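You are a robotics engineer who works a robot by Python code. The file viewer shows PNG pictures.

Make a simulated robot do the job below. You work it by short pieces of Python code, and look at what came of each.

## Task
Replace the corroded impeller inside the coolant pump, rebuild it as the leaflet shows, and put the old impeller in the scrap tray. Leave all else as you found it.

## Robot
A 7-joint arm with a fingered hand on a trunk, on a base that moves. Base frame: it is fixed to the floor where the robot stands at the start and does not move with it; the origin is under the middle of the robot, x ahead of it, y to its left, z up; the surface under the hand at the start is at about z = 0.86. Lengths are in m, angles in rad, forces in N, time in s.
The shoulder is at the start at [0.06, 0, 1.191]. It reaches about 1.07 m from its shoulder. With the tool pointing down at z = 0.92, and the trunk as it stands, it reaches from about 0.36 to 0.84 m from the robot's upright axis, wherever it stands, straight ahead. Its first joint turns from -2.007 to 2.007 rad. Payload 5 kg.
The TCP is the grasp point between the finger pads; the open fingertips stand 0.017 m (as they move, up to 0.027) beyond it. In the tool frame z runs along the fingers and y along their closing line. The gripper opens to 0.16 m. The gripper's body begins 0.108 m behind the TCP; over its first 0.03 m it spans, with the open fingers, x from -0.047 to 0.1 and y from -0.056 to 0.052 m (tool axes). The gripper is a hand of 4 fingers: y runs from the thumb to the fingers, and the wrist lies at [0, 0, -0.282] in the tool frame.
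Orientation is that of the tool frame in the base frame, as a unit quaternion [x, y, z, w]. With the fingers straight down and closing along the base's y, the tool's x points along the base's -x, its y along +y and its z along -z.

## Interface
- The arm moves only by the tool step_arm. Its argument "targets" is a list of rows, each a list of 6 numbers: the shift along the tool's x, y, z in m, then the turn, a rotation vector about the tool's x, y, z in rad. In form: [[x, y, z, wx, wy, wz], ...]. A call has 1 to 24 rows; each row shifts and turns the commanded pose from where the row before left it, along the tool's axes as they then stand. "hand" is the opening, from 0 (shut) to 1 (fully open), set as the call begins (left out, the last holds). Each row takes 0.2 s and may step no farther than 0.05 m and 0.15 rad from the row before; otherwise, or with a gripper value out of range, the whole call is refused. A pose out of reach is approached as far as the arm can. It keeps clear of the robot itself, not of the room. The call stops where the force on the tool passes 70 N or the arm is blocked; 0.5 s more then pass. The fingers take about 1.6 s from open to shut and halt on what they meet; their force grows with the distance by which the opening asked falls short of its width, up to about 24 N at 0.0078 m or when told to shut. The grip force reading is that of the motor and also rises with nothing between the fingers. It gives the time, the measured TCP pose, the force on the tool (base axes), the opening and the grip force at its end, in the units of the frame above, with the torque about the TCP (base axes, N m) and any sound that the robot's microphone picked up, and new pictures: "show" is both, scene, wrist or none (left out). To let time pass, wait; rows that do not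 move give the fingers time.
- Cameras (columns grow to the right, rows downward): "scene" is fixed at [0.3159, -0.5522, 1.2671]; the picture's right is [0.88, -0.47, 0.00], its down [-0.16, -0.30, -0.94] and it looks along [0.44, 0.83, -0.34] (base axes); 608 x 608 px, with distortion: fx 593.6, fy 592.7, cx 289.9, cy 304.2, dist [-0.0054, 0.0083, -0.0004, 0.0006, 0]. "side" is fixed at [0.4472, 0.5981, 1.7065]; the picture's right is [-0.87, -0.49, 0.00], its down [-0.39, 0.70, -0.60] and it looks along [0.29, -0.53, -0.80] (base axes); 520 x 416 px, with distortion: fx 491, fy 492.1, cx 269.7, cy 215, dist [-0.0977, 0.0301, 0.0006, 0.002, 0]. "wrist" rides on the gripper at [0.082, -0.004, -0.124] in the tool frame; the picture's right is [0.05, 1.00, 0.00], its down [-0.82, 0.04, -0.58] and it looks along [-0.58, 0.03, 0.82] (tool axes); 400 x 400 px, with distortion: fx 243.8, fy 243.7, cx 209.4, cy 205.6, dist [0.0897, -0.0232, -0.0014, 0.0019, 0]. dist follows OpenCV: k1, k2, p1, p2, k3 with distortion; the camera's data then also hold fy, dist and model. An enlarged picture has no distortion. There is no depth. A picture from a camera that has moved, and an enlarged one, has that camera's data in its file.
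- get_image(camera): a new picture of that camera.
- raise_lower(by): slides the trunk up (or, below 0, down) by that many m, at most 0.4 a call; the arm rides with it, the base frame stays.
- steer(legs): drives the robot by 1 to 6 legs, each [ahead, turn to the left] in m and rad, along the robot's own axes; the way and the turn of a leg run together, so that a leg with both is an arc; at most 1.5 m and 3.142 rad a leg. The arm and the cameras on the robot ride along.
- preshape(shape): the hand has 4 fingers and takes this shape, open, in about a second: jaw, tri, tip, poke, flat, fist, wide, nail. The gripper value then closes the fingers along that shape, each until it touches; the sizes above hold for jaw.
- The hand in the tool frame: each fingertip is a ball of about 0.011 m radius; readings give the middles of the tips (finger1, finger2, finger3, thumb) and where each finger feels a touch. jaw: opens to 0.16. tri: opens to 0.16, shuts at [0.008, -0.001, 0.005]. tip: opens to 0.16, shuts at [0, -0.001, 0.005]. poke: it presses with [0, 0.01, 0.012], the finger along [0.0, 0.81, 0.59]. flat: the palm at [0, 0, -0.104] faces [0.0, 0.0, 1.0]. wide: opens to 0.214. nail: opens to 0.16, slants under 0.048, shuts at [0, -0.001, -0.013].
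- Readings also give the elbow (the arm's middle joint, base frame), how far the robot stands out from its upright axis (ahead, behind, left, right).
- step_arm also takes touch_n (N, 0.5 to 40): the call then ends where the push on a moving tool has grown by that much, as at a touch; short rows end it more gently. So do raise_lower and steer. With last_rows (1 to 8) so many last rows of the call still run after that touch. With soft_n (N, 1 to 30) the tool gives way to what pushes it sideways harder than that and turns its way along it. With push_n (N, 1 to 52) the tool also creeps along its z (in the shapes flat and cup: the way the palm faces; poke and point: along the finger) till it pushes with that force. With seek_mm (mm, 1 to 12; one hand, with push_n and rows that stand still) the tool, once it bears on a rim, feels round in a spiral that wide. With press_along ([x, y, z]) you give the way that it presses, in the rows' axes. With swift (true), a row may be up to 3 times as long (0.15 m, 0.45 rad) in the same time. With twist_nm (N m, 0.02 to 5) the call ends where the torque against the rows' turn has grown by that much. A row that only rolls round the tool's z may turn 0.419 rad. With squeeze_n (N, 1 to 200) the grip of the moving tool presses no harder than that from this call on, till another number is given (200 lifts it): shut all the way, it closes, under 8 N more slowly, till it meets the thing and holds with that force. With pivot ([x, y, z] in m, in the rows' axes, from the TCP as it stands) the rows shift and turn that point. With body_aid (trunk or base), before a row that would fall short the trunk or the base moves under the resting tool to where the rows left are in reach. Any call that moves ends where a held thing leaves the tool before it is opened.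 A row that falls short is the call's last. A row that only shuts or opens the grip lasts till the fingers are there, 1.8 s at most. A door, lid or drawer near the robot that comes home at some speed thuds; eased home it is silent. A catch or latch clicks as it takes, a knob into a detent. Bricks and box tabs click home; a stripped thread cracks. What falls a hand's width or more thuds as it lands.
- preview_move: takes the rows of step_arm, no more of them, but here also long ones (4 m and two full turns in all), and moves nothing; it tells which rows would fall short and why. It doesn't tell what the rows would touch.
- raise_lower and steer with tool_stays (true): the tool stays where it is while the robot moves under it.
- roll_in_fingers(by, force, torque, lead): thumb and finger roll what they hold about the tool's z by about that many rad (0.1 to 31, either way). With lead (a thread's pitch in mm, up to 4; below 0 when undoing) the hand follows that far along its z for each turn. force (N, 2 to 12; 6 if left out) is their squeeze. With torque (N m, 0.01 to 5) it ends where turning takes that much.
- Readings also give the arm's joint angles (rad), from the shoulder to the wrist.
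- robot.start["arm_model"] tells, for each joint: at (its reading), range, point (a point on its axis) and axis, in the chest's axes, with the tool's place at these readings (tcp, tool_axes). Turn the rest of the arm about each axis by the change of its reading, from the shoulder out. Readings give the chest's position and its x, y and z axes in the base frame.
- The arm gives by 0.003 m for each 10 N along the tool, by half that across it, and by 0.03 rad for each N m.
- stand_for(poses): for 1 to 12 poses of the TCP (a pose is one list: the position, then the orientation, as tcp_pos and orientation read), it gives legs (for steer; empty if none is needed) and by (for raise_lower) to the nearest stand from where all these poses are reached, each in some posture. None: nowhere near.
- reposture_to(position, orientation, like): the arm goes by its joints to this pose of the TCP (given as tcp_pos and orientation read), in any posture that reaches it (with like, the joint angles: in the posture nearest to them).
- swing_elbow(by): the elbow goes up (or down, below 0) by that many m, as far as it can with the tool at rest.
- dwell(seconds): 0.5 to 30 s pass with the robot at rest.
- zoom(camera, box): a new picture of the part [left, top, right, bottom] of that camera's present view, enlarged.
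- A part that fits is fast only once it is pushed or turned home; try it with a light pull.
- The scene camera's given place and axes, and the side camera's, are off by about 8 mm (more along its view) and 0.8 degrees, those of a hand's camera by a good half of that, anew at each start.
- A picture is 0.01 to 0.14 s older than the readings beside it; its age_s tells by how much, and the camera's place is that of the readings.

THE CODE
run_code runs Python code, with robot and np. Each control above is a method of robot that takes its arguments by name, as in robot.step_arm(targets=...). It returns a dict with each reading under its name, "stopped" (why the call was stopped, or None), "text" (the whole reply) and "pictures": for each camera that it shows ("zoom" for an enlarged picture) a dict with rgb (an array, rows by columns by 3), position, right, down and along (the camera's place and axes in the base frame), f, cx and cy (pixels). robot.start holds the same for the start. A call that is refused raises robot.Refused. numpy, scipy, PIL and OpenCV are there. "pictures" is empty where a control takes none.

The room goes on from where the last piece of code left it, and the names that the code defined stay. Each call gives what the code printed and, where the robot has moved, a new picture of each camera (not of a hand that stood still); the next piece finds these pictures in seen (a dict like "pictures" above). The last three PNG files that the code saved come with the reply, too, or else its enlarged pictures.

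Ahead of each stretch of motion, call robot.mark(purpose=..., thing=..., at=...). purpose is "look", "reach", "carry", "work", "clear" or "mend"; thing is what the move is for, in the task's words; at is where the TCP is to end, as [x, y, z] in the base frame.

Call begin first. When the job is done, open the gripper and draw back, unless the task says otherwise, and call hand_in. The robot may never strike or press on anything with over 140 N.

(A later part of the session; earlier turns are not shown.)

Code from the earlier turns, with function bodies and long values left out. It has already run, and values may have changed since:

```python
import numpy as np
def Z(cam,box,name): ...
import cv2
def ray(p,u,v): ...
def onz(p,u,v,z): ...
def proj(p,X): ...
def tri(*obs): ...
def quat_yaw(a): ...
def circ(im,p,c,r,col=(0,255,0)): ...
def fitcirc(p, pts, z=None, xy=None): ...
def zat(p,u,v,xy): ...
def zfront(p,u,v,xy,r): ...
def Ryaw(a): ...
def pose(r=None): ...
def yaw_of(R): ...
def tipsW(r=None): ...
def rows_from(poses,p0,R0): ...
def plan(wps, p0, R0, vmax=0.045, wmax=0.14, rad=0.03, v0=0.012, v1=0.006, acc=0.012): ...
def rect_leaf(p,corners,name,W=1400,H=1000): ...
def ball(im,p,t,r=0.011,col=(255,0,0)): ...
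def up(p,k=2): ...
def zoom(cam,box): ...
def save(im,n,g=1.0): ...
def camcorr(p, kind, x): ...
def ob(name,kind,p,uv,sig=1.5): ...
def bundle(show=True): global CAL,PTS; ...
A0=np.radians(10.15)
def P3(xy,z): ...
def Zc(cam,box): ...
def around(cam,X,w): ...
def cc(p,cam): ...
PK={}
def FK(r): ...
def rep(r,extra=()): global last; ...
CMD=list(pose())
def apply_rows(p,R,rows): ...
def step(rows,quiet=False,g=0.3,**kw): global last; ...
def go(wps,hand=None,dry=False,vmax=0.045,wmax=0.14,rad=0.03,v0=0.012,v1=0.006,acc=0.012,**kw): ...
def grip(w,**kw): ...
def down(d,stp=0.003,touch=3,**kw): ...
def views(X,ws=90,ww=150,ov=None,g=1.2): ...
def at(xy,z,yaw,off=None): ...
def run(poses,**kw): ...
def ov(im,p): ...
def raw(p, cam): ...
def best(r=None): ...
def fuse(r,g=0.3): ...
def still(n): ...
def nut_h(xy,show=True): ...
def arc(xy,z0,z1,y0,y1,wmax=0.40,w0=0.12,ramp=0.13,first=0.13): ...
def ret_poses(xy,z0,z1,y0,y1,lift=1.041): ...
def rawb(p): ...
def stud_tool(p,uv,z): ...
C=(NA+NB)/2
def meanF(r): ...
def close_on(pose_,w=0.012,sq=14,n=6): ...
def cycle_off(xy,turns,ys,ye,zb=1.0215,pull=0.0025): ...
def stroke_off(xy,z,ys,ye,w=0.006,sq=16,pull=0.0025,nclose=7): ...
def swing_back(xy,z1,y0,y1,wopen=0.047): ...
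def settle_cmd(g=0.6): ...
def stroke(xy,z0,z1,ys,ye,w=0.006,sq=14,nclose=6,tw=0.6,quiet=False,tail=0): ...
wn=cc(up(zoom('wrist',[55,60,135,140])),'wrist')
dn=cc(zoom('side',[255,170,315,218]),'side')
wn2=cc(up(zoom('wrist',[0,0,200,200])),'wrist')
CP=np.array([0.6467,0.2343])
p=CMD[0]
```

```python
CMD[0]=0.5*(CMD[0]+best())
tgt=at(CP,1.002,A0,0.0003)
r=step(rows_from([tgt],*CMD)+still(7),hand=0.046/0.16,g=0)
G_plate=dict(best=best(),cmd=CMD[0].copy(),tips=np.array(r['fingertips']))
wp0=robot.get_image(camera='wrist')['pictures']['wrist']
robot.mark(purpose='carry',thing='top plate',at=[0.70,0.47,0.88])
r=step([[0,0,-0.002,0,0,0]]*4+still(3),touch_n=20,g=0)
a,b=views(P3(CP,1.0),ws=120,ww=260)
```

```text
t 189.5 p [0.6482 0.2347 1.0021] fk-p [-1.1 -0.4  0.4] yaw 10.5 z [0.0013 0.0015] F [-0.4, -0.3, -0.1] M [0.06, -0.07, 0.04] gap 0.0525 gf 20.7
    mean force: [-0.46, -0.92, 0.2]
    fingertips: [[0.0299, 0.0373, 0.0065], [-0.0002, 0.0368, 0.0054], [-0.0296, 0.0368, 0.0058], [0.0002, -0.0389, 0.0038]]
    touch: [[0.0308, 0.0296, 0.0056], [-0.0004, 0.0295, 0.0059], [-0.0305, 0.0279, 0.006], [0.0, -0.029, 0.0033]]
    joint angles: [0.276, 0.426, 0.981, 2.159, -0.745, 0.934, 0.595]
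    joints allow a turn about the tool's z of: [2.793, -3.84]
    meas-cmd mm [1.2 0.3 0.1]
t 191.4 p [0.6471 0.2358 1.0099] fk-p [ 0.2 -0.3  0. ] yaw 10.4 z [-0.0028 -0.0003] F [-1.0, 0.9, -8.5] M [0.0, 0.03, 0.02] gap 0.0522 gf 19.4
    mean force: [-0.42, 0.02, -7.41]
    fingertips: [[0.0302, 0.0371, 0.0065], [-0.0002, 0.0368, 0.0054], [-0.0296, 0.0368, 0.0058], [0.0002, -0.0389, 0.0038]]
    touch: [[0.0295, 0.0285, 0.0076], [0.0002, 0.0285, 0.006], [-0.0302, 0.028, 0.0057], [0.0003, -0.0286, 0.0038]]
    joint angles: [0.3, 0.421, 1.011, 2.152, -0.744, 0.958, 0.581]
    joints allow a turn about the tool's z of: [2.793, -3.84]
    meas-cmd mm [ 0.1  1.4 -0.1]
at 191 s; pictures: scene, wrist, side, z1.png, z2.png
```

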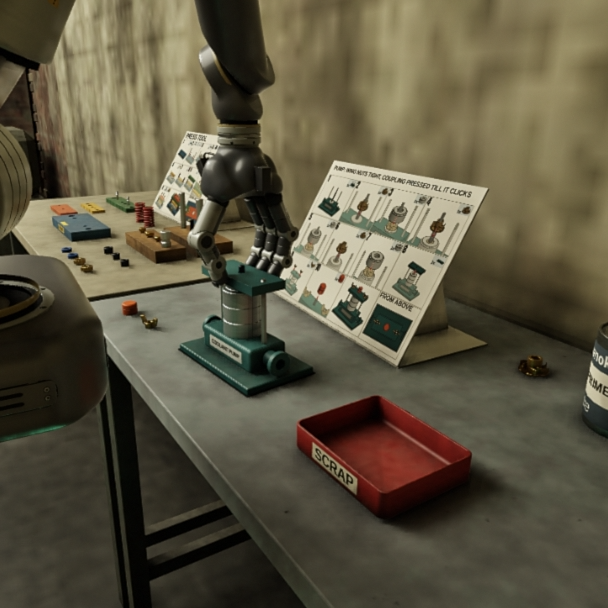

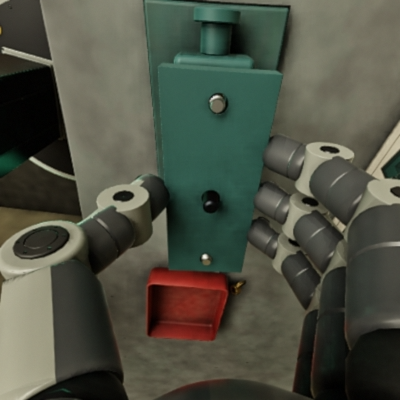

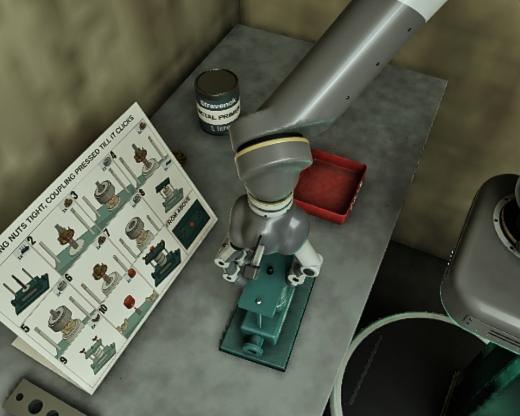

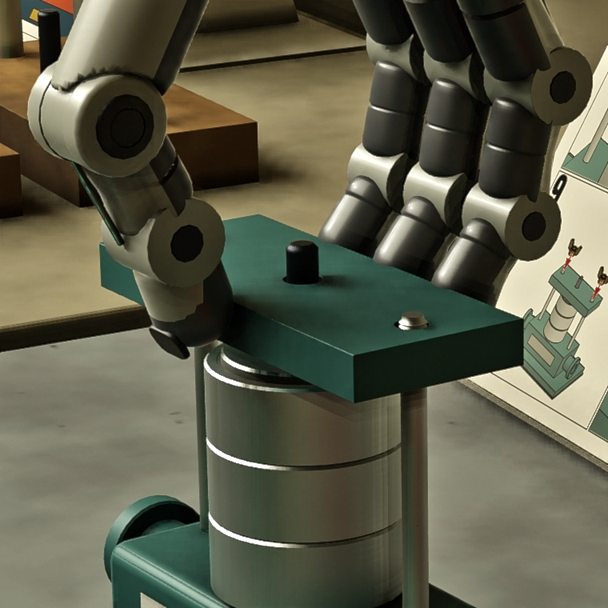

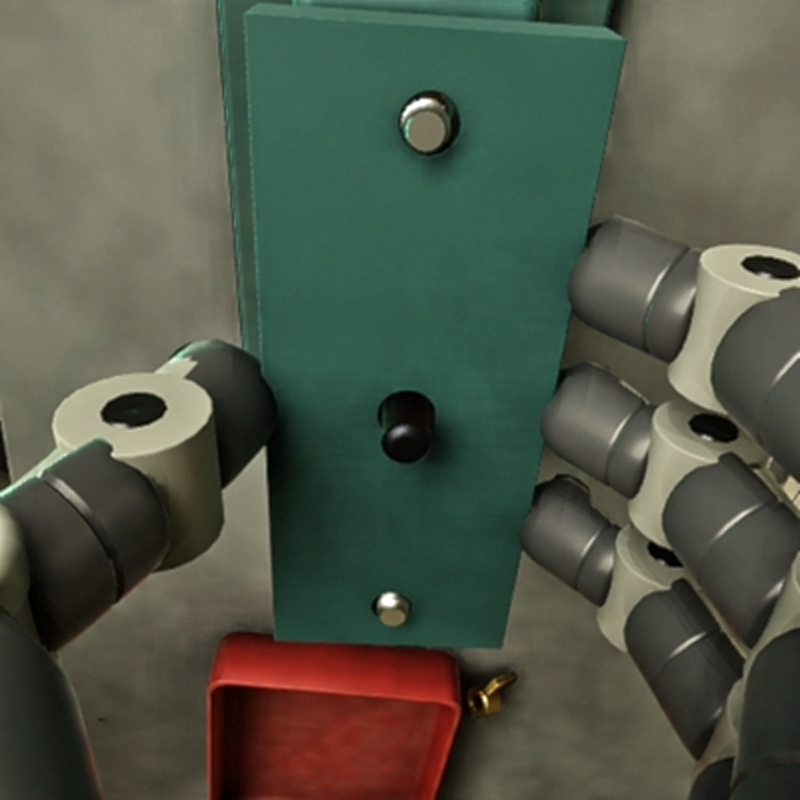

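```python
def plate_meas():
    s=around('scene',[0.63,0.165,1.0],40);w=zoom('wrist',[130,40,300,110])
    return s,w
def shift(a,b):
    A=cv2.cvtColor(a,cv2.COLOR_RGB2GRAY).astype(np.float32);B=cv2.cvtColor(b,cv2.COLOR_RGB2GRAY).astype(np.float32)
    return np.round(cv2.phaseCorrelate(cv2.GaussianBlur(A,(0,0),2),cv2.GaussianBlur(B,(0,0),2),cv2.createHanningWindow(A.shape[::-1],cv2.CV_32F))[0],2)
s0,w0=plate_meas()
r=step(still(10),hand=0,g=0)
s1_,w1_=plate_meas()
print(zat(cc(s0,'scene'),304,304,[0.63,0.165]))
save(np.hstack([s0['rgb'],s1_['rgb']]),'z1',1.5);save(np.hstack([w0['rgb'],w1_['rgb']]),'z2',1.3)
```

```text
t 193.5 p [0.6468 0.2357 1.0099] fk-p [ 0.5 -0.4  0.2] yaw 10.4 z [-0.0028 -0.0003] F [0.6, -0.1, -7.6] M [0.02, 0.01, -0.04] gap 0.0521 gf 23.6
    mean force: [-0.2, 0.03, -7.83]
    fingertips: [[0.0302, 0.0371, 0.0065], [-0.0002, 0.0368, 0.0054], [-0.0296, 0.0368, 0.0058], [0.0002, -0.0389, 0.0038]]
    touch: [[0.0306, 0.0291, 0.0072], [-0.0002, 0.0292, 0.0063], [-0.0297, 0.0283, 0.0063], [0.0, -0.0292, 0.0041]]
    joint angles: [0.3, 0.421, 1.011, 2.152, -0.745, 0.958, 0.581]
    joints allow a turn about the tool's z of: [2.793, -3.84]
    meas-cmd mm [-0.2  1.3 -0.1]
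[0.6305 0.1648 0.9998]
at 194 s; pictures: scene, wrist, side, z1.png, z2.png
```

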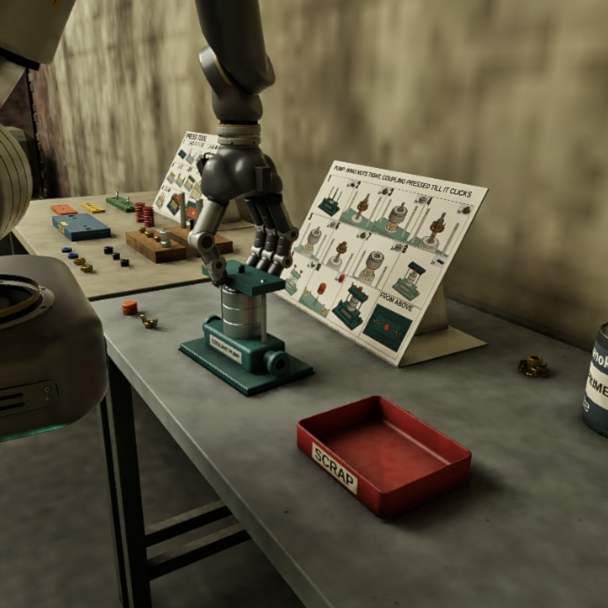

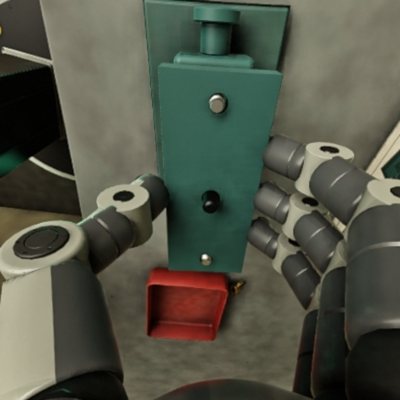

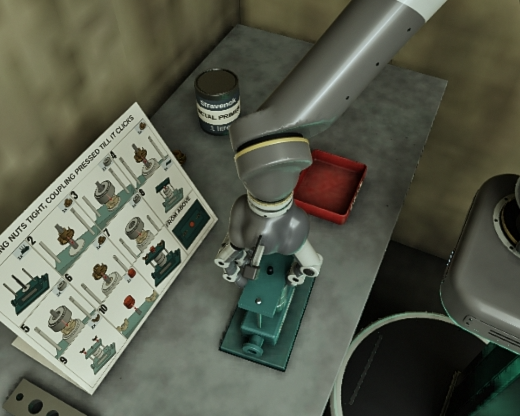

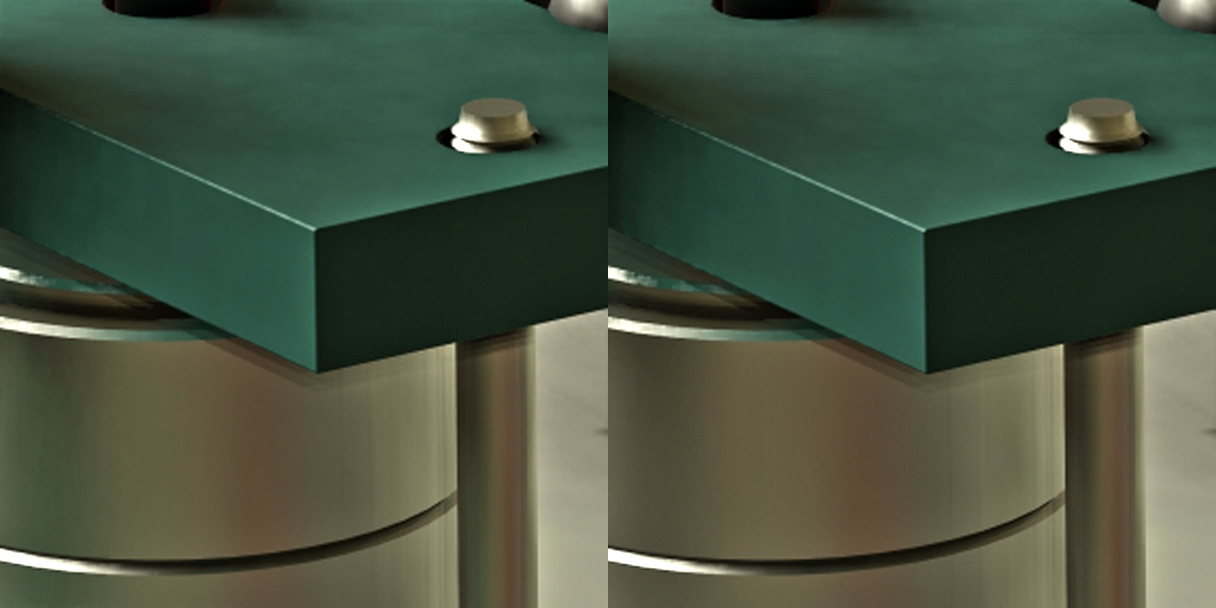

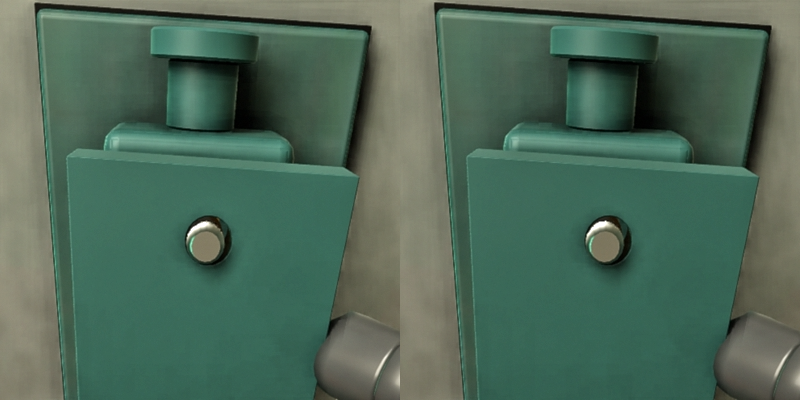

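```python
PK['plate']=np.array([0.70,0.46])
wp1=robot.get_image(camera='wrist')['pictures']['wrist']
r=step([[0,0,-0.004,0,0,0]]*7,touch_n=8,g=0)
if not r['stopped']:
    p=CMD[0]
    r=go([([p[0],p[1],1.06],None),([0.695,0.44,1.055],None),(P3(PK['plate'],0.96),None),(P3(PK['plate'],0.888),None)],rad=0.04,vmax=0.032,acc=0.007,v0=0.006)
if not r['stopped']:
    r=down(0.014,0.002,4)
print(best())
a,b=views(P3(C,0.98),ws=100,ww=260)
```

```text
t 195.3 p [0.6469 0.2352 1.0367] fk-p [-0.8 -0.1  1.4] yaw 10.6 z [-0.0028 -0.0003] F [0.4, 0.2, -7.9] M [0.01, 0.03, 0.01] gap 0.0521 gf 23.9
    fingertips: [[0.0302, 0.0371, 0.0065], [-0.0002, 0.0368, 0.0054], [-0.0296, 0.0368, 0.0058], [0.0002, -0.0389, 0.0038]]
    touch: [[0.0295, 0.0292, 0.0062], [-0.0001, 0.0294, 0.0058], [-0.0295, 0.0279, 0.0051], [0.0004, -0.0284, 0.0042]]
    joint angles: [0.353, 0.361, 1.063, 2.133, -0.686, 1.019, 0.501]
    joints allow a turn about the tool's z of: [2.793, -3.84]
    meas-cmd mm [-0.1  0.8 -1.3]
t 199.6 p [0.6998 0.4592 0.8852] fk-p [-1.1 -1.1  1.1] yaw 10.4 z [-0.0028 -0.0003] F [-0.2, 0.2, -7.7] M [0.03, 0.0, -0.02] gap 0.0521 gf 24.0
    fingertips: [[0.0296, 0.0367, 0.0062], [-0.0002, 0.0368, 0.0054], [-0.0297, 0.0355, 0.0058], [0.0002, -0.0389, 0.0038]]
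    touch: [[0.031, 0.029, 0.0054], [-0.0004, 0.0289, 0.0061], [-0.0296, 0.028, 0.0059], [0.0003, -0.0288, 0.0036]]
    joint angles: [-0.353, 0.979, 0.733, 1.538, -1.058, 1.089, 0.862]
    joints allow a turn about the tool's z of: [3.84, -3.84]
    meas-cmd mm [-0.2 -0.8 -2.8]
t 201.6 p [0.6989 0.4596 0.8787] fk-p [-1.  -0.8  0.5] yaw 10.6 z [-0.0028 -0.0003] F [-0.2, 0.0, -7.4] M [0.03, -0.05, -0.03] gap 0.0522 gf 23.8
    fingertips: [[0.0306, 0.0366, 0.0058], [0.0001, 0.0361, 0.0062], [-0.0297, 0.0355, 0.0058], [0.0002, -0.0389, 0.0038]]
    touch: [[0.0296, 0.0286, 0.0069], [-0.0002, 0.0294, 0.0075], [-0.0298, 0.0284, 0.0059], [-0.0001, -0.0297, 0.0038]]
    joint angles: [-0.36, 0.988, 0.724, 1.538, -1.059, 1.075, 0.871]
    joints allow a turn about the tool's z of: [3.84, -3.84]
    stopped in row 7: the force on the tool changed by as much as was asked; the commanded pose now lies on the row's line, as far along as the tool got
    meas-cmd mm [-1.1 -0.4  0. ]
[0.6982 0.4592 0.8788]
at 202 s; pictures: scene, wrist, side, z1.png, z2.png
```

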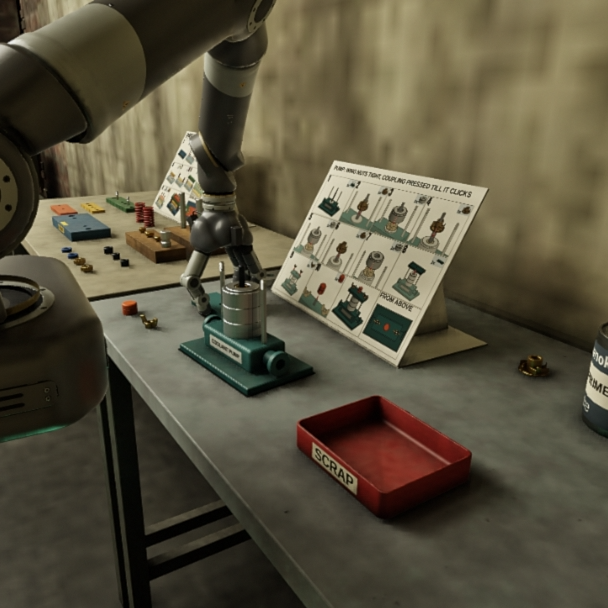

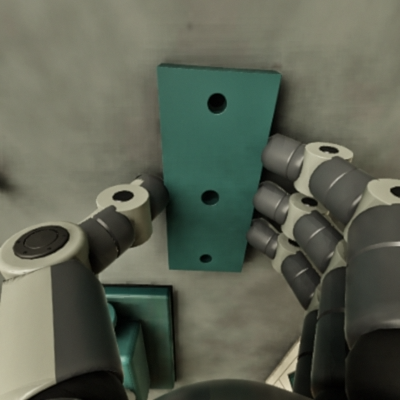

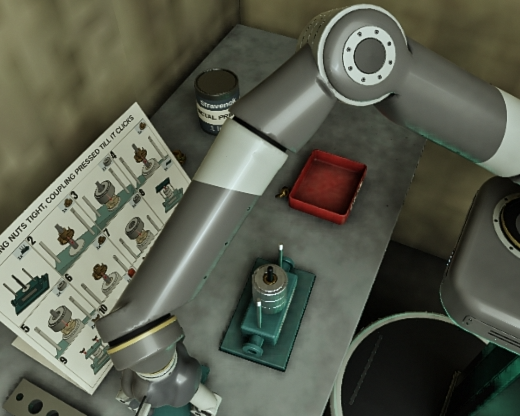

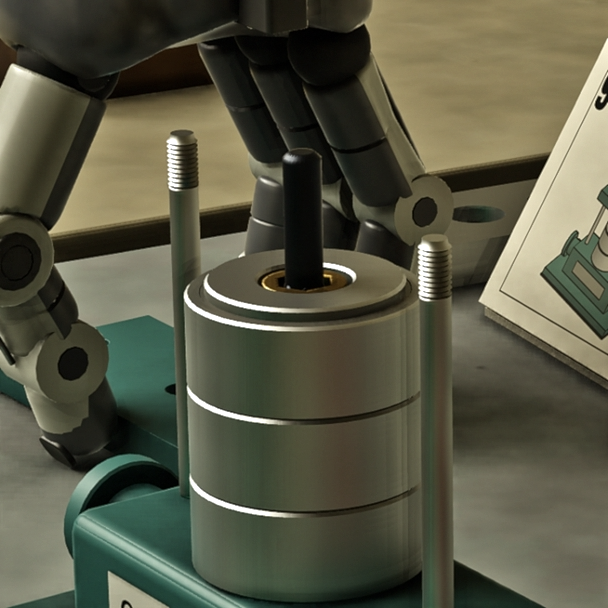

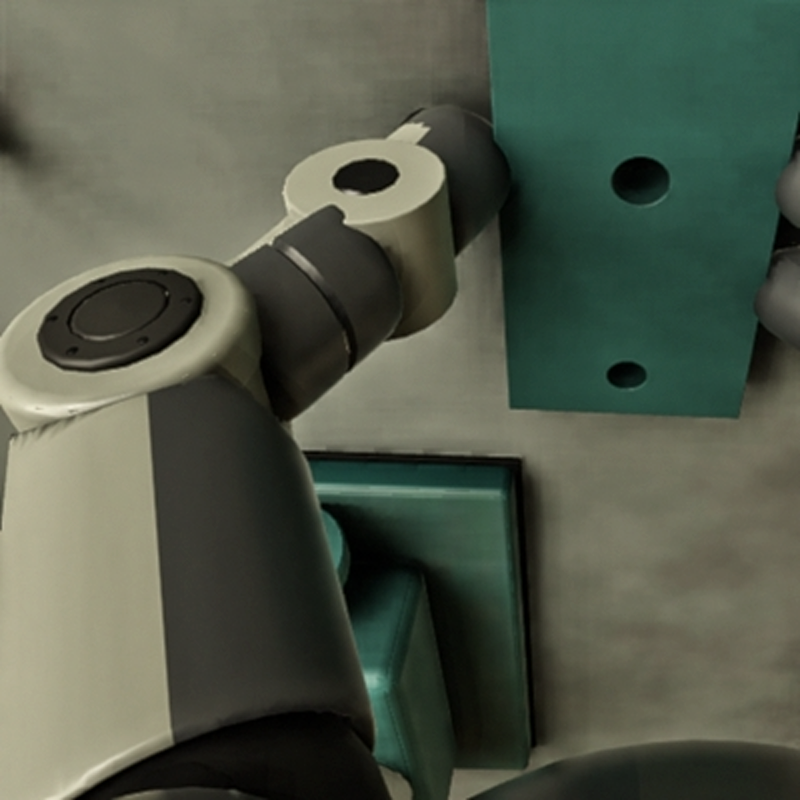

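```python
PK['plate_pose']=(best(),yaw_of(pose()[1]));wp2=robot.get_image(camera='wrist')['pictures']['wrist']
sP=cc(around('scene',P3(C,0.99),70),'scene');dP=cc(around('side',P3(C,0.99),80),'side')
robot.mark(purpose='clear',thing='top plate',at=[0.70,0.46,0.96])
r=step([[0,0,0.0005,0,0,0]]+still(4),hand=0.074/0.16,g=0.3)
wp3=robot.get_image(camera='wrist')['pictures']['wrist'];PK['plate_open']=(best(),yaw_of(pose()[1]))
robot.mark(purpose='reach',thing='top casing ring',at=[*map(float,C),0.9785])
p=CMD[0]
r=go([([p[0],p[1],0.98],None),([0.685,0.40,1.065],Ryaw(A0)),at(C,1.065,A0,0.0005),at(C,1.02,A0,0.0005)],rad=0.04,g=0.6)
save(sP['rgb'],'z0',1.3);save(dP['rgb'],'z3',1.3)
b=cc(up(around('wrist',P3(C,0.99),200)),'wrist');im=b['rgb'].copy();circ(im,b,[*C,0.984],0.030);circ(im,b,[*C,1.018],0.004);save(im,'z2',1.2)
```

```text
t 204.1 p [0.6979 0.4595 0.878 ] fk-p [-0.5  0.5 -1.2] yaw 10.2 z [ 0.0015 -0.0013] F [-0.4, -0.3, 1.1] M [0.02, -0.12, -0.02] gap 0.0735 gf 0.1
    mean force: [-0.11, -0.14, 0.83]
    fingertips: [[0.0302, 0.0473, 0.0057], [0.0004, 0.0467, 0.0064], [-0.0295, 0.0471, 0.0062], [-0.0002, -0.0497, 0.0038]]
    touch: [[0.0304, 0.0484, 0.0181], [-0.0001, 0.0479, 0.0187], [-0.031, 0.0478, 0.0183], -]
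    joint angles: [-0.363, 0.99, 0.721, 1.538, -1.061, 1.072, 0.878]
    joints allow a turn about the tool's z of: [3.84, -3.84]
    meas-cmd mm [-2.1 -0.5 -0.2]
t 206.9 p [0.6459 0.2344 1.0183] fk-p [-1.3  0.9  0. ] yaw 10.4 z [0. 0.] F [0.0, -0.4, -0.1] M [0.04, -0.01, -0.01] gap 0.0739 gf 0.1
    fingertips: [[0.0294, 0.0477, 0.0065], [0.0004, 0.0467, 0.0064], [-0.0295, 0.0471, 0.0062], [-0.0002, -0.0497, 0.0038]]
    joint angles: [0.295, 0.38, 0.998, 2.15, -0.695, 0.967, 0.539]
    joints allow a turn about the tool's z of: [2.793, -3.84]
    meas-cmd mm [-1.  -0.6 -1.7]
at 207 s; pictures: scene, wrist, side, z0.png, z3.png, z2.png
```

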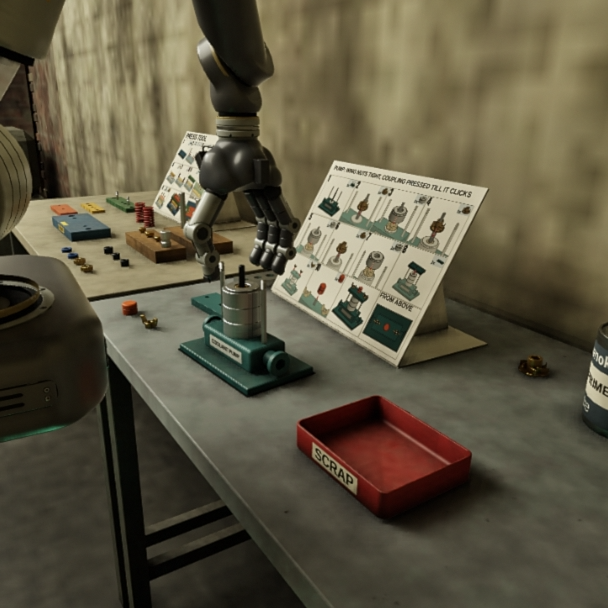

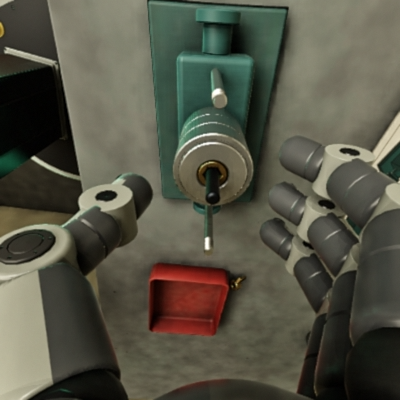

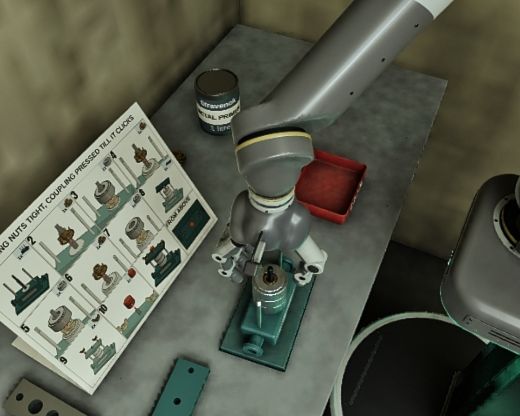

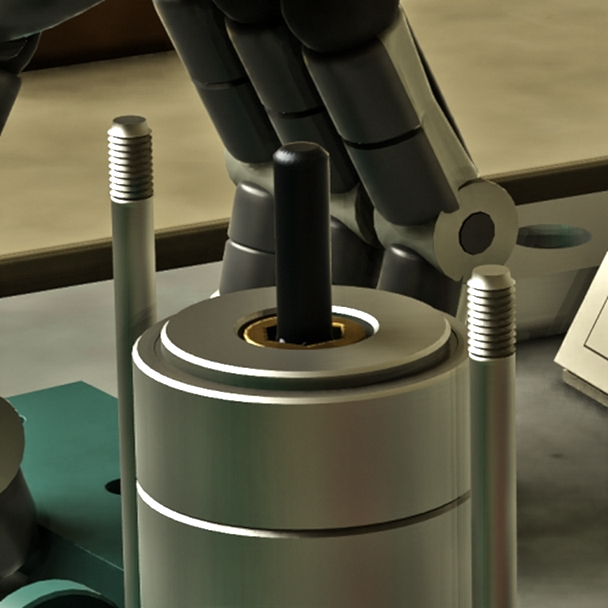

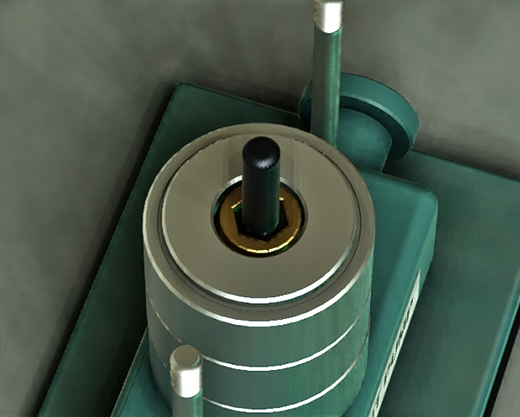

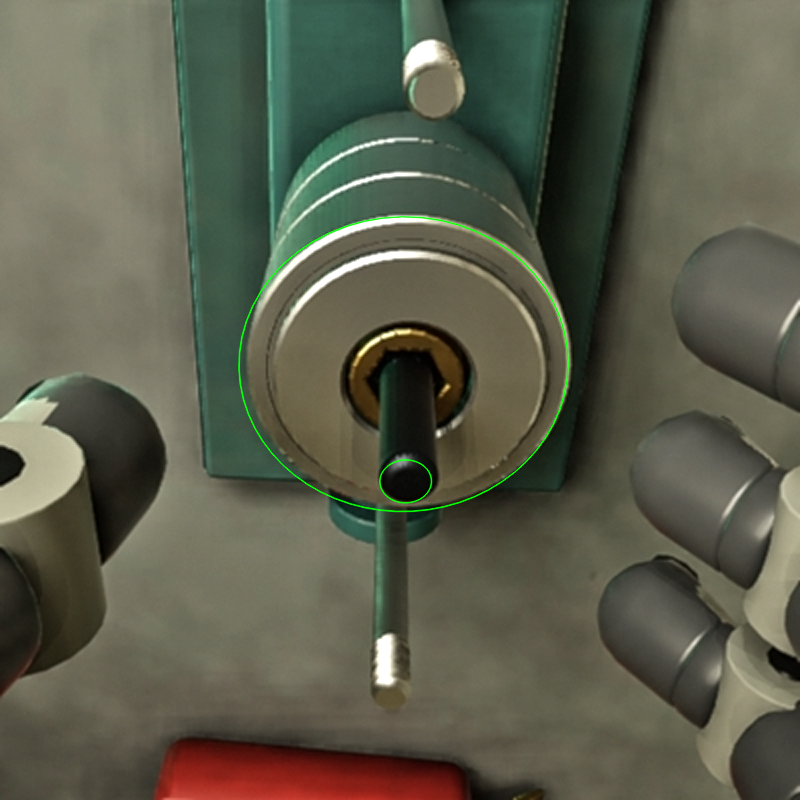

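```python
r=go([at(C,0.979,A0,0.0005)],g=0.5)
r=step(rows_from([at(C,0.979,A0,0.0005)],*CMD)+still(8),hand=0,g=0)
G_r3=dict(best=best(),cmd=CMD[0].copy(),tips=np.array(r['fingertips']),img=robot.get_image(camera='wrist')['pictures']['wrist'])
robot.mark(purpose='carry',thing='top casing ring',at=[0.78,0.075,0.88])
r=step([[0,0,-0.003,0,0,0]]*3+[[0,0,-0.005,0,0,0]]*11,touch_n=12,g=0)
a,b=views(P3(C,0.99),ws=90,ww=220)
```

```text
t 207.9 p [0.6469 0.2342 0.9797] fk-p [-0.1  1.  -0.5] yaw 10.4 z [0. 0.] F [0.2, 0.2, 0.0] M [-0.03, -0.01, 0.02] gap 0.0739 gf 0.1
    fingertips: [[0.0294, 0.0477, 0.0065], [0.0004, 0.0467, 0.0064], [-0.0295, 0.0471, 0.0062], [-0.0002, -0.0497, 0.0038]]
    joint angles: [0.215, 0.457, 0.911, 2.171, -0.766, 0.876, 0.641]
    joints allow a turn about the tool's z of: [4.712, -3.84]
    meas-cmd mm [ 0.  -0.8  0.7]
t 210.2 p [0.6484 0.233  0.9803] fk-p [-1.8  1.2 -1.6] yaw 9.8 z [0.0028 0.0002] F [-0.2, -0.1, 0.1] M [0.0, -0.07, 0.03] gap 0.0456 gf 23.6
    mean force: [-0.44, 0.01, 0.35]
    fingertips: [[0.0303, 0.0248, 0.006], [0.0, 0.0382, 0.0059], [-0.0302, 0.0204, 0.0057], [-0.0004, -0.0399, 0.0036]]
    touch: [[0.0237, 0.0205, 0.0054], [0.0011, 0.0288, 0.006], [-0.0225, 0.0159, 0.0062], [0.0017, -0.0315, 0.0036]]
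    joint angles: [0.215, 0.456, 0.908, 2.173, -0.764, 0.873, 0.649]
    joints allow a turn about the tool's z of: [4.712, -3.84]
    meas-cmd mm [ 1.5 -2.   1.3]
t 213.4 p [0.6492 0.2354 1.0443] fk-p [-0.9 -0.3 -1.6] yaw 9.8 z [0.0028 0.0002] F [-0.5, -0.8, -2.1] M [0.01, -0.01, -0.01] gap 0.0445 gf 24.2
    fingertips: [[0.0298, 0.024, 0.0055], [0.0, 0.0382, 0.0059], [-0.0294, 0.02, 0.0053], [-0.0003, -0.0391, 0.0038]]
    touch: [[0.0241, 0.0197, 0.0064], [0.0015, 0.0302, 0.0063], [-0.0239, 0.0158, 0.0058], [0.0019, -0.0301, 0.0041]]
    joint angles: [0.339, 0.339, 1.037, 2.121, -0.656, 1.028, 0.476]
    joints allow a turn about the tool's z of: [2.793, -3.84]
    meas-cmd mm [2.3 0.4 1.3]
at 213 s; pictures: scene, wrist, side, z1.png, z2.png
```

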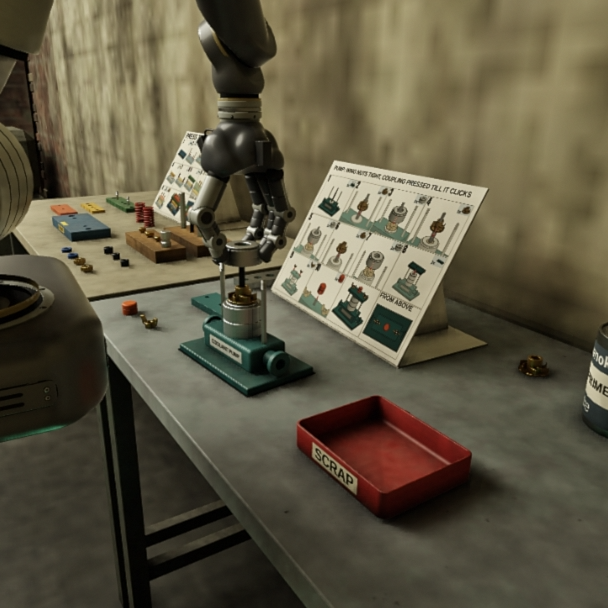

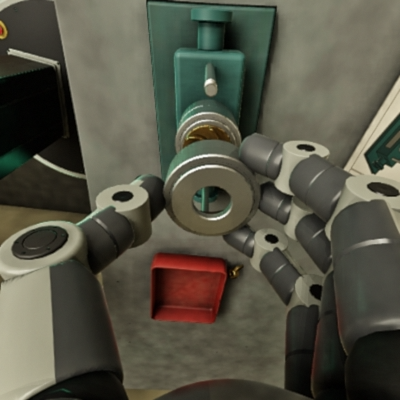

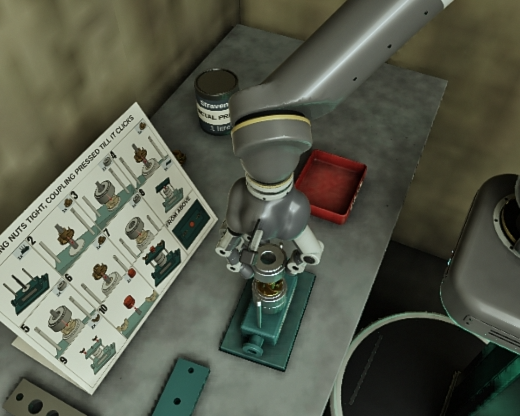

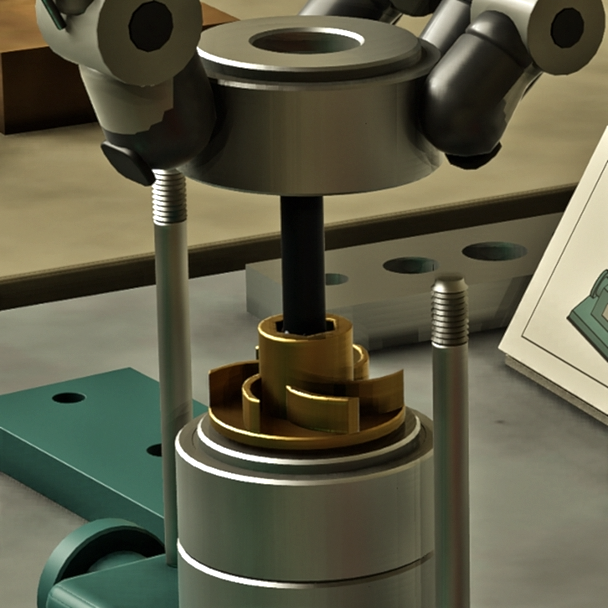

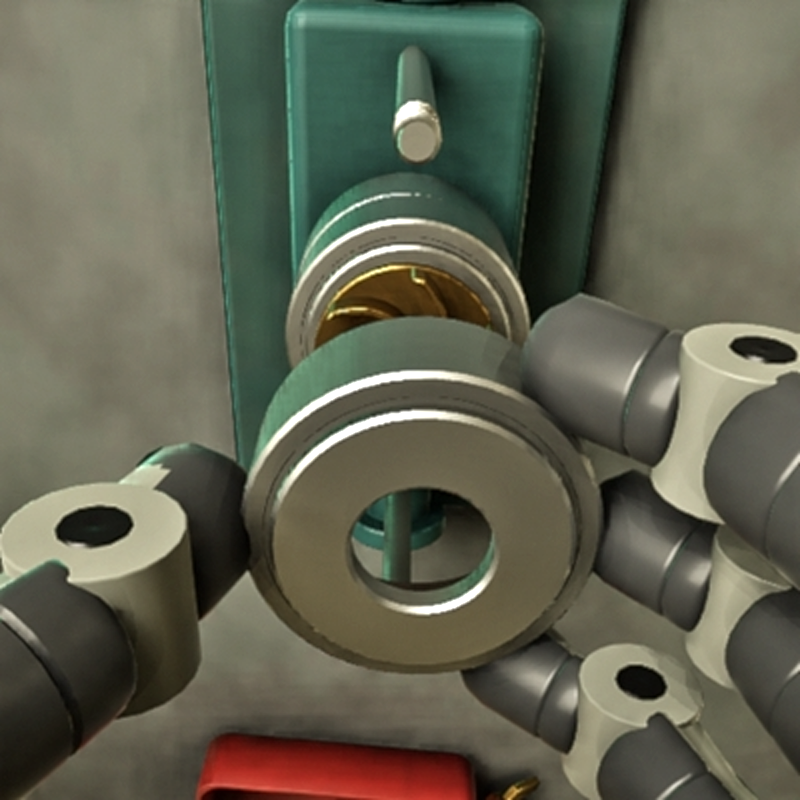

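```python
PK['r3']=np.array([0.765,0.07])
p=CMD[0]
r=go([([p[0],p[1],1.06],None),([0.755,0.085,1.05],None),(P3(PK['r3'],0.96),None),(P3(PK['r3'],0.889),None)],rad=0.04,vmax=0.04,acc=0.009,v0=0.006)
if not r['stopped']: r=down(0.014,0.002,3)
print(best())
si3=cc(around('scene',P3(C,0.975),60),'scene');di3=cc(around('side',P3(C,0.975),60),'side')
save(si3['rgb'],'z1',1.4);save(cv2.resize(di3['rgb'],None,fx=1.5,fy=1.5,interpolation=cv2.INTER_CUBIC),'z2',1.4)
```

```text
t 216.3 p [0.7618 0.0692 0.8901] fk-p [-0.6  0.8 -1.7] yaw 9.8 z [0.0013 0.0015] F [0.0, -0.1, -2.5] M [0.0, 0.0, -0.02] gap 0.0444 gf 23.9
    fingertips: [[0.0298, 0.024, 0.0055], [0.0, 0.0382, 0.0059], [-0.0299, 0.0191, 0.0057], [-0.0003, -0.0391, 0.0038]]
    touch: [[0.0241, 0.0197, 0.0058], [0.0009, 0.03, 0.0058], [-0.0233, 0.0161, 0.006], [0.0022, -0.0302, 0.0044]]
    joint angles: [0.426, 0.707, 0.684, 2.032, -0.932, 0.77, 0.374]
    joints allow a turn about the tool's z of: [4.712, -3.491]
    meas-cmd mm [-3.2 -0.8  1.1]
t 218.0 p [0.7662 0.0693 0.8818] fk-p [-0.2  2.6 -0.4] yaw 9.8 z [0.0028 0.0002] F [0.9, -0.1, -0.8] M [-0.02, -0.03, 0.04] gap 0.0444 gf 24.2
    fingertips: [[0.0298, 0.024, 0.0055], [0.0, 0.0382, 0.0059], [-0.0299, 0.0191, 0.0057], [-0.0003, -0.0391, 0.0038]]
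    touch: [[0.024, 0.0204, 0.006], [0.0017, 0.03, 0.0054], [-0.0245, 0.0153, 0.006], [0.0026, -0.0298, 0.0038]]
    joint angles: [0.422, 0.731, 0.684, 2.019, -0.958, 0.766, 0.394]
    joints allow a turn about the tool's z of: [4.712, -3.491]
    stopped in row 6: the force on the tool changed by as much as was asked; the commanded pose now lies on the row's line, as far along as the tool got
    meas-cmd mm [ 2.3 -0.6 -0. ]
[0.7658 0.0706 0.8814]
at 218 s; pictures: scene, wrist, side, z1.png, z2.png
```

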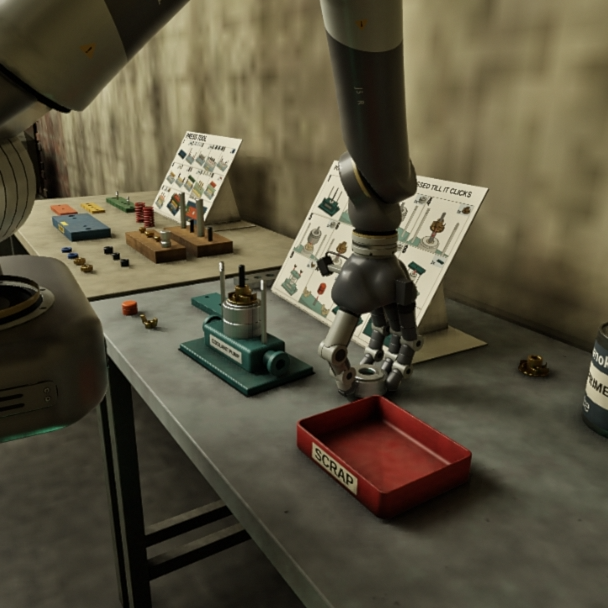

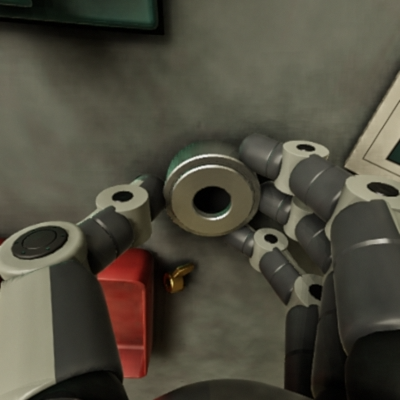

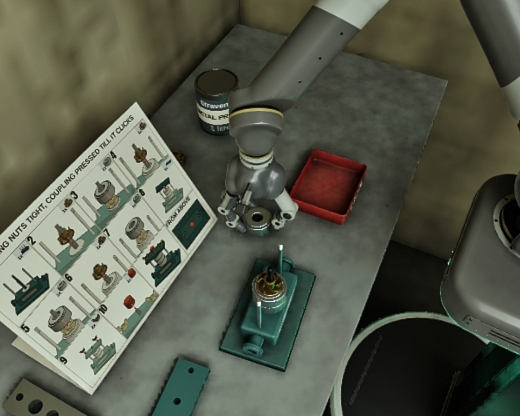

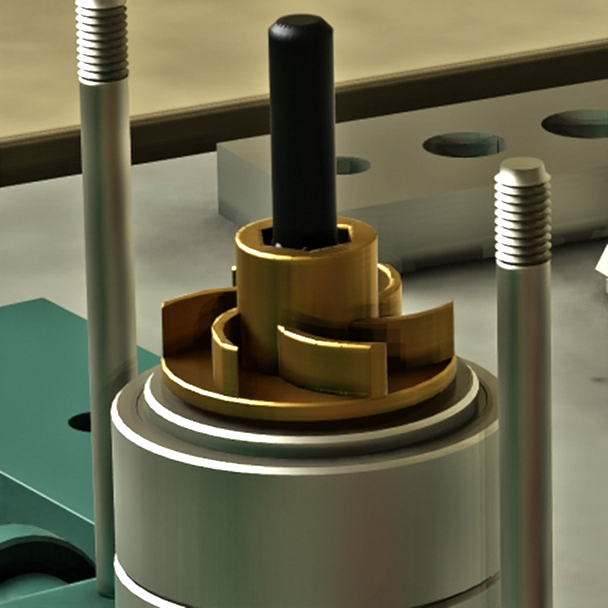

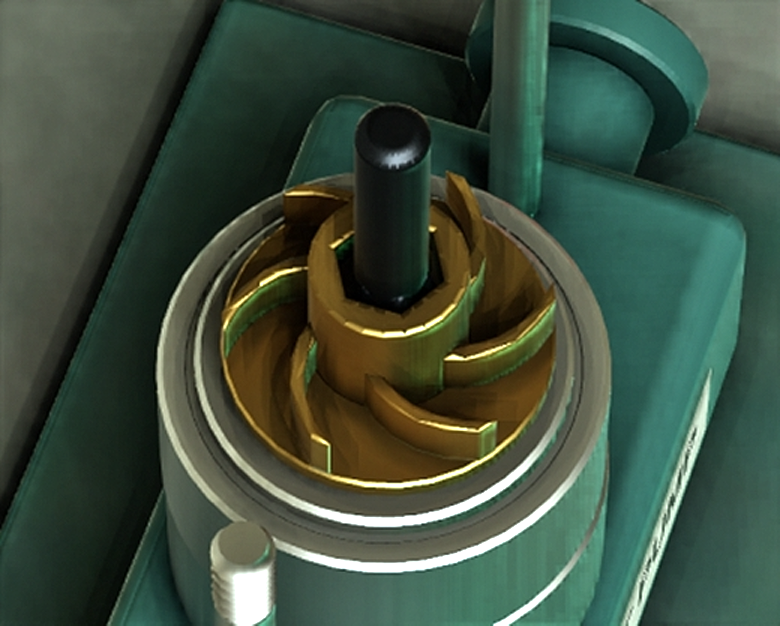

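```python
Cs=PTS['coup'][:2]
print('hub top',tri((si3,307,236),(di3,389/1.5,266/1.5)))
print('hub front top',zfront(si3,307,257,Cs,0.0107),'disc bottom',zfront(si3,307,421,Cs,0.0222),'disc top',zfront(si3,307,404,Cs,0.0222),'boss top',zfront(si3,307,432,Cs,0.025),'ring top',zfront(si3,305,466,Cs,0.029))
print('vane tip',tri((si3,454,302),(di3,453/1.5,176/1.5)),tri((si3,378,344),(di3,553/1.5,292/1.5)))
zt=0.9865
hexv=[(385,222),(436,228),(443,279),(400,316),(346,296),(333,247)]
for u,v in hexv:
    X=onz(di3,u/1.5,v/1.5,zt);print(X)
im=si3['rgb'].copy()
for z,r_ in ((0.9865,0.0107),(0.9755,0.022),(0.9635,0.022)): circ(im,si3,[*Cs,z],r_)
save(im,'z1',1.3)
```

```text
hub top (array([0.6472, 0.2347, 0.9851]), [0.0001, 0.0001])
hub front top [0.6429 0.2245 0.9855] disc bottom [0.638  0.2141 0.9641] disc top [0.638  0.2141 0.9667] boss top [0.6369 0.2115 0.9634] ring top [0.6349 0.208  0.9596]
vane tip (array([0.6546, 0.2122, 0.9778]), [0.0063, 0.0063]) (array([0.6403, 0.2161, 0.9709]), [0.01, 0.01])
[0.6504 0.23   0.9865]
[0.6442 0.2275 0.9865]
[0.6398 0.2337 0.9865]
[0.642  0.2411 0.9865]
[0.6494 0.2419 0.9865]
[0.6544 0.2364 0.9865]
at 218 s; pictures: z1.png
```

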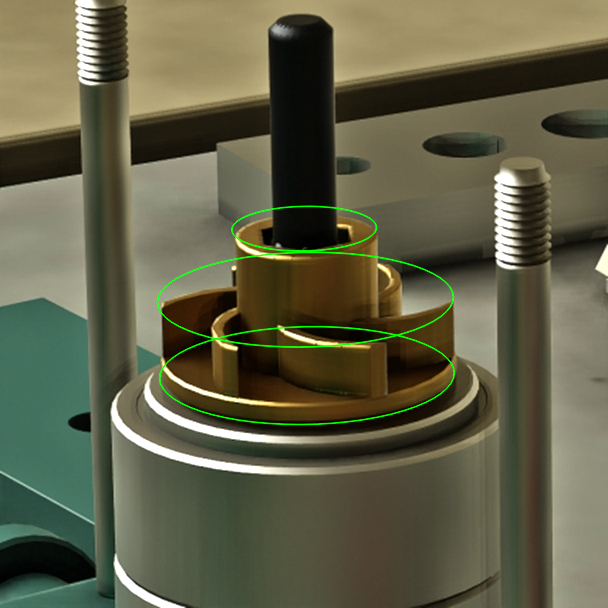

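```python
c3=onz(di3,389/1.5,266/1.5,0.9853)[:2];print(c3)
VV=[[(370,378),(400,405),(440,422),(488,424)],[(447,357),(490,350),(525,328),(553,293)],[(310,333),(298,365),(300,405),(322,440)],[(306,268),(265,278),(240,300),(226,318)]]
PP=[]
for vn in VV:
    q=np.array([onz(di3,u/1.5,v/1.5,0.9748)[:2]-c3 for u,v in vn])
    rr=np.linalg.norm(q,axis=1)*1000;th=np.degrees(np.arctan2(q[:,1],q[:,0]))
    print(np.round(rr,1),np.round(th%60,1),np.round(th,1));PP.append((rr,np.unwrap(np.radians(th))))
rr=np.concatenate([p[0] for p in PP]);tt=np.concatenate([p[1]-np.round((p[1][-1]-PP[0][1][-1])/(np.pi/3))*np.pi/3 for p in PP])
co=np.polyfit(rr,tt,1);print(np.degrees(co))
rs=np.linspace(10.6,22,40);VX=np.concatenate([np.c_[rs*np.cos(np.polyval(co,rs)+k*np.pi/3),rs*np.sin(np.polyval(co,rs)+k*np.pi/3)] for k in range(6)])
for yaw in range(-20,41,5):
    a=np.radians(yaw);e=np.array([np.cos(a),np.sin(a)]);t=np.array([-e[1],e[0]])
    d=[min(np.linalg.norm(VX-e*r_,axis=1).min() for r_ in np.linspace(rc,26,8))-0.8 for rc in (19,21)]
    m=(VX@e>19.5);nl=np.abs(VX[m]@t).min() if m.any() else 99
    print(yaw,np.round(d,1),'centre above vanes',round(np.sqrt(100-min(d[0],10)**2),1),round(np.sqrt(144-d[1]**2),1),'nail half gap',round(nl,1))
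```

```text
[0.6471 0.2348]
[10.8 14.5 18.1 21.3] [46.   4.7 20.3 35.6] [106.  124.7 140.3 155.6]
[10.6 14.6 17.9 21.4] [44.4  3.  18.9 34.4] [ 164.4 -177.  -161.1 -145.6]
[10.9 14.5 18.4 21.3] [50.   5.3 20.6 35.3] [50.  65.3 80.6 95.3]
[12.2 16.7 19.4 21.2] [ 1.2 14.4 26.2 33.7] [ 1.2 14.4 26.2 33.7]
[ 4.3921 60.9618]
-20 [0.1 0.2] centre above vanes 10.0 12.0 nail half gap 0.9
-15 [2. 2.] centre above vanes 9.8 11.8 nail half gap 2.8
-10 [4.  3.9] centre above vanes 9.2 11.3 nail half gap 4.7
-5 [4.5 5.8] centre above vanes 8.9 10.5 nail half gap 6.6
0 [3.6 5.4] centre above vanes 9.3 10.7 nail half gap 8.4
5 [2.7 4.5] centre above vanes 9.6 11.1 nail half gap 10.1
10 [1.9 3.6] centre above vanes 9.8 11.5 nail half gap 99
15 [0.9 2.6] centre above vanes 10.0 11.7 nail half gap 5.2
20 [0.1 1.7] centre above vanes 10.0 11.9 nail half gap 2.5
25 [-0.7  0.8] centre above vanes 10.0 12.0 nail half gap 0.8
30 [-0.6 -0.2] centre above vanes 10.0 12.0 nail half gap 0.0
35 [-0.4 -0.5] centre above vanes 10.0 12.0 nail half gap 0.0
40 [0.1 0.2] centre above vanes 10.0 12.0 nail half gap 0.9
at 218 s; pictures: none, as the robot has not moved
```

```python
PK['r3_pose']=(best(),yaw_of(pose()[1]))
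robot.mark(purpose='clear',thing='top casing ring',at=[0.765,0.07,0.96])
r=step(still(5),hand=0.074/0.16,g=0.4)
PK['r3_open']=(best(),yaw_of(pose()[1]),robot.get_image(camera='wrist')['pictures']['wrist'])
C=np.array([0.6467,0.2346]);YI=np.radians(-3)
robot.mark(purpose='reach',thing='top impeller',at=[*map(float,C),0.989])
p=CMD[0]
r=go([([p[0],p[1],0.93],None)],v1=0.025,quiet=True,g=0)
r=go([([0.76,0.075,1.0],None),([0.70,0.16,1.07],Ryaw(YI)),at(C,1.06,YI),at(C,1.005,YI)],hand=0.033/0.16,rad=0.03,v0=0.025,g=0.6)
def ovi(im,p):
    circ(im,p,[*C,0.9853],0.0107);circ(im,p,[*C,0.9748],0.022)
    for t in tipsW(): ball(im,p,t)
a,b=views(P3(C,0.985),ws=80,ww=150,ov=ovi)
```

```text
t 219.9 p [0.766  0.0689 0.8815] fk-p [-0.2  1.9 -0.4] yaw 9.8 z [0.0028 0.0002] F [-0.5, -0.2, -0.9] M [-0.02, 0.0, -0.01] gap 0.0748 gf 0.1
    mean force: [0.07, 0.06, -0.12]
    fingertips: [[0.0302, 0.048, 0.0063], [0.0002, 0.0482, 0.0056], [-0.0299, 0.047, 0.0067], [0.0001, -0.0494, 0.0047]]
    joint angles: [0.422, 0.731, 0.682, 2.019, -0.958, 0.766, 0.394]
    joints allow a turn about the tool's z of: [4.712, -3.491]
    meas-cmd mm [ 1.5 -1.2 -0.2]
t 223.3 p [0.6466 0.2341 1.0051] fk-p [-1.3  1.4 -1.6] yaw -2.8 z [-0.0028  0.0001] F [0.1, 0.2, 0.1] M [0.0, 0.01, -0.02] gap 0.0338 gf 0.1
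    fingertips: [[0.0302, 0.0275, 0.0063], [-0.0002, 0.0272, 0.0074], [-0.0304, 0.027, 0.0053], [-0.0006, -0.0284, 0.0038]]
    joint angles: [0.237, 0.396, 0.93, 2.157, -0.689, 0.925, 0.782]
    joints allow a turn about the tool's z of: [2.443, -4.014]
    meas-cmd mm [-0.6 -0.5  0.1]
at 223 s; pictures: scene, wrist, side, z1.png, z2.png
```

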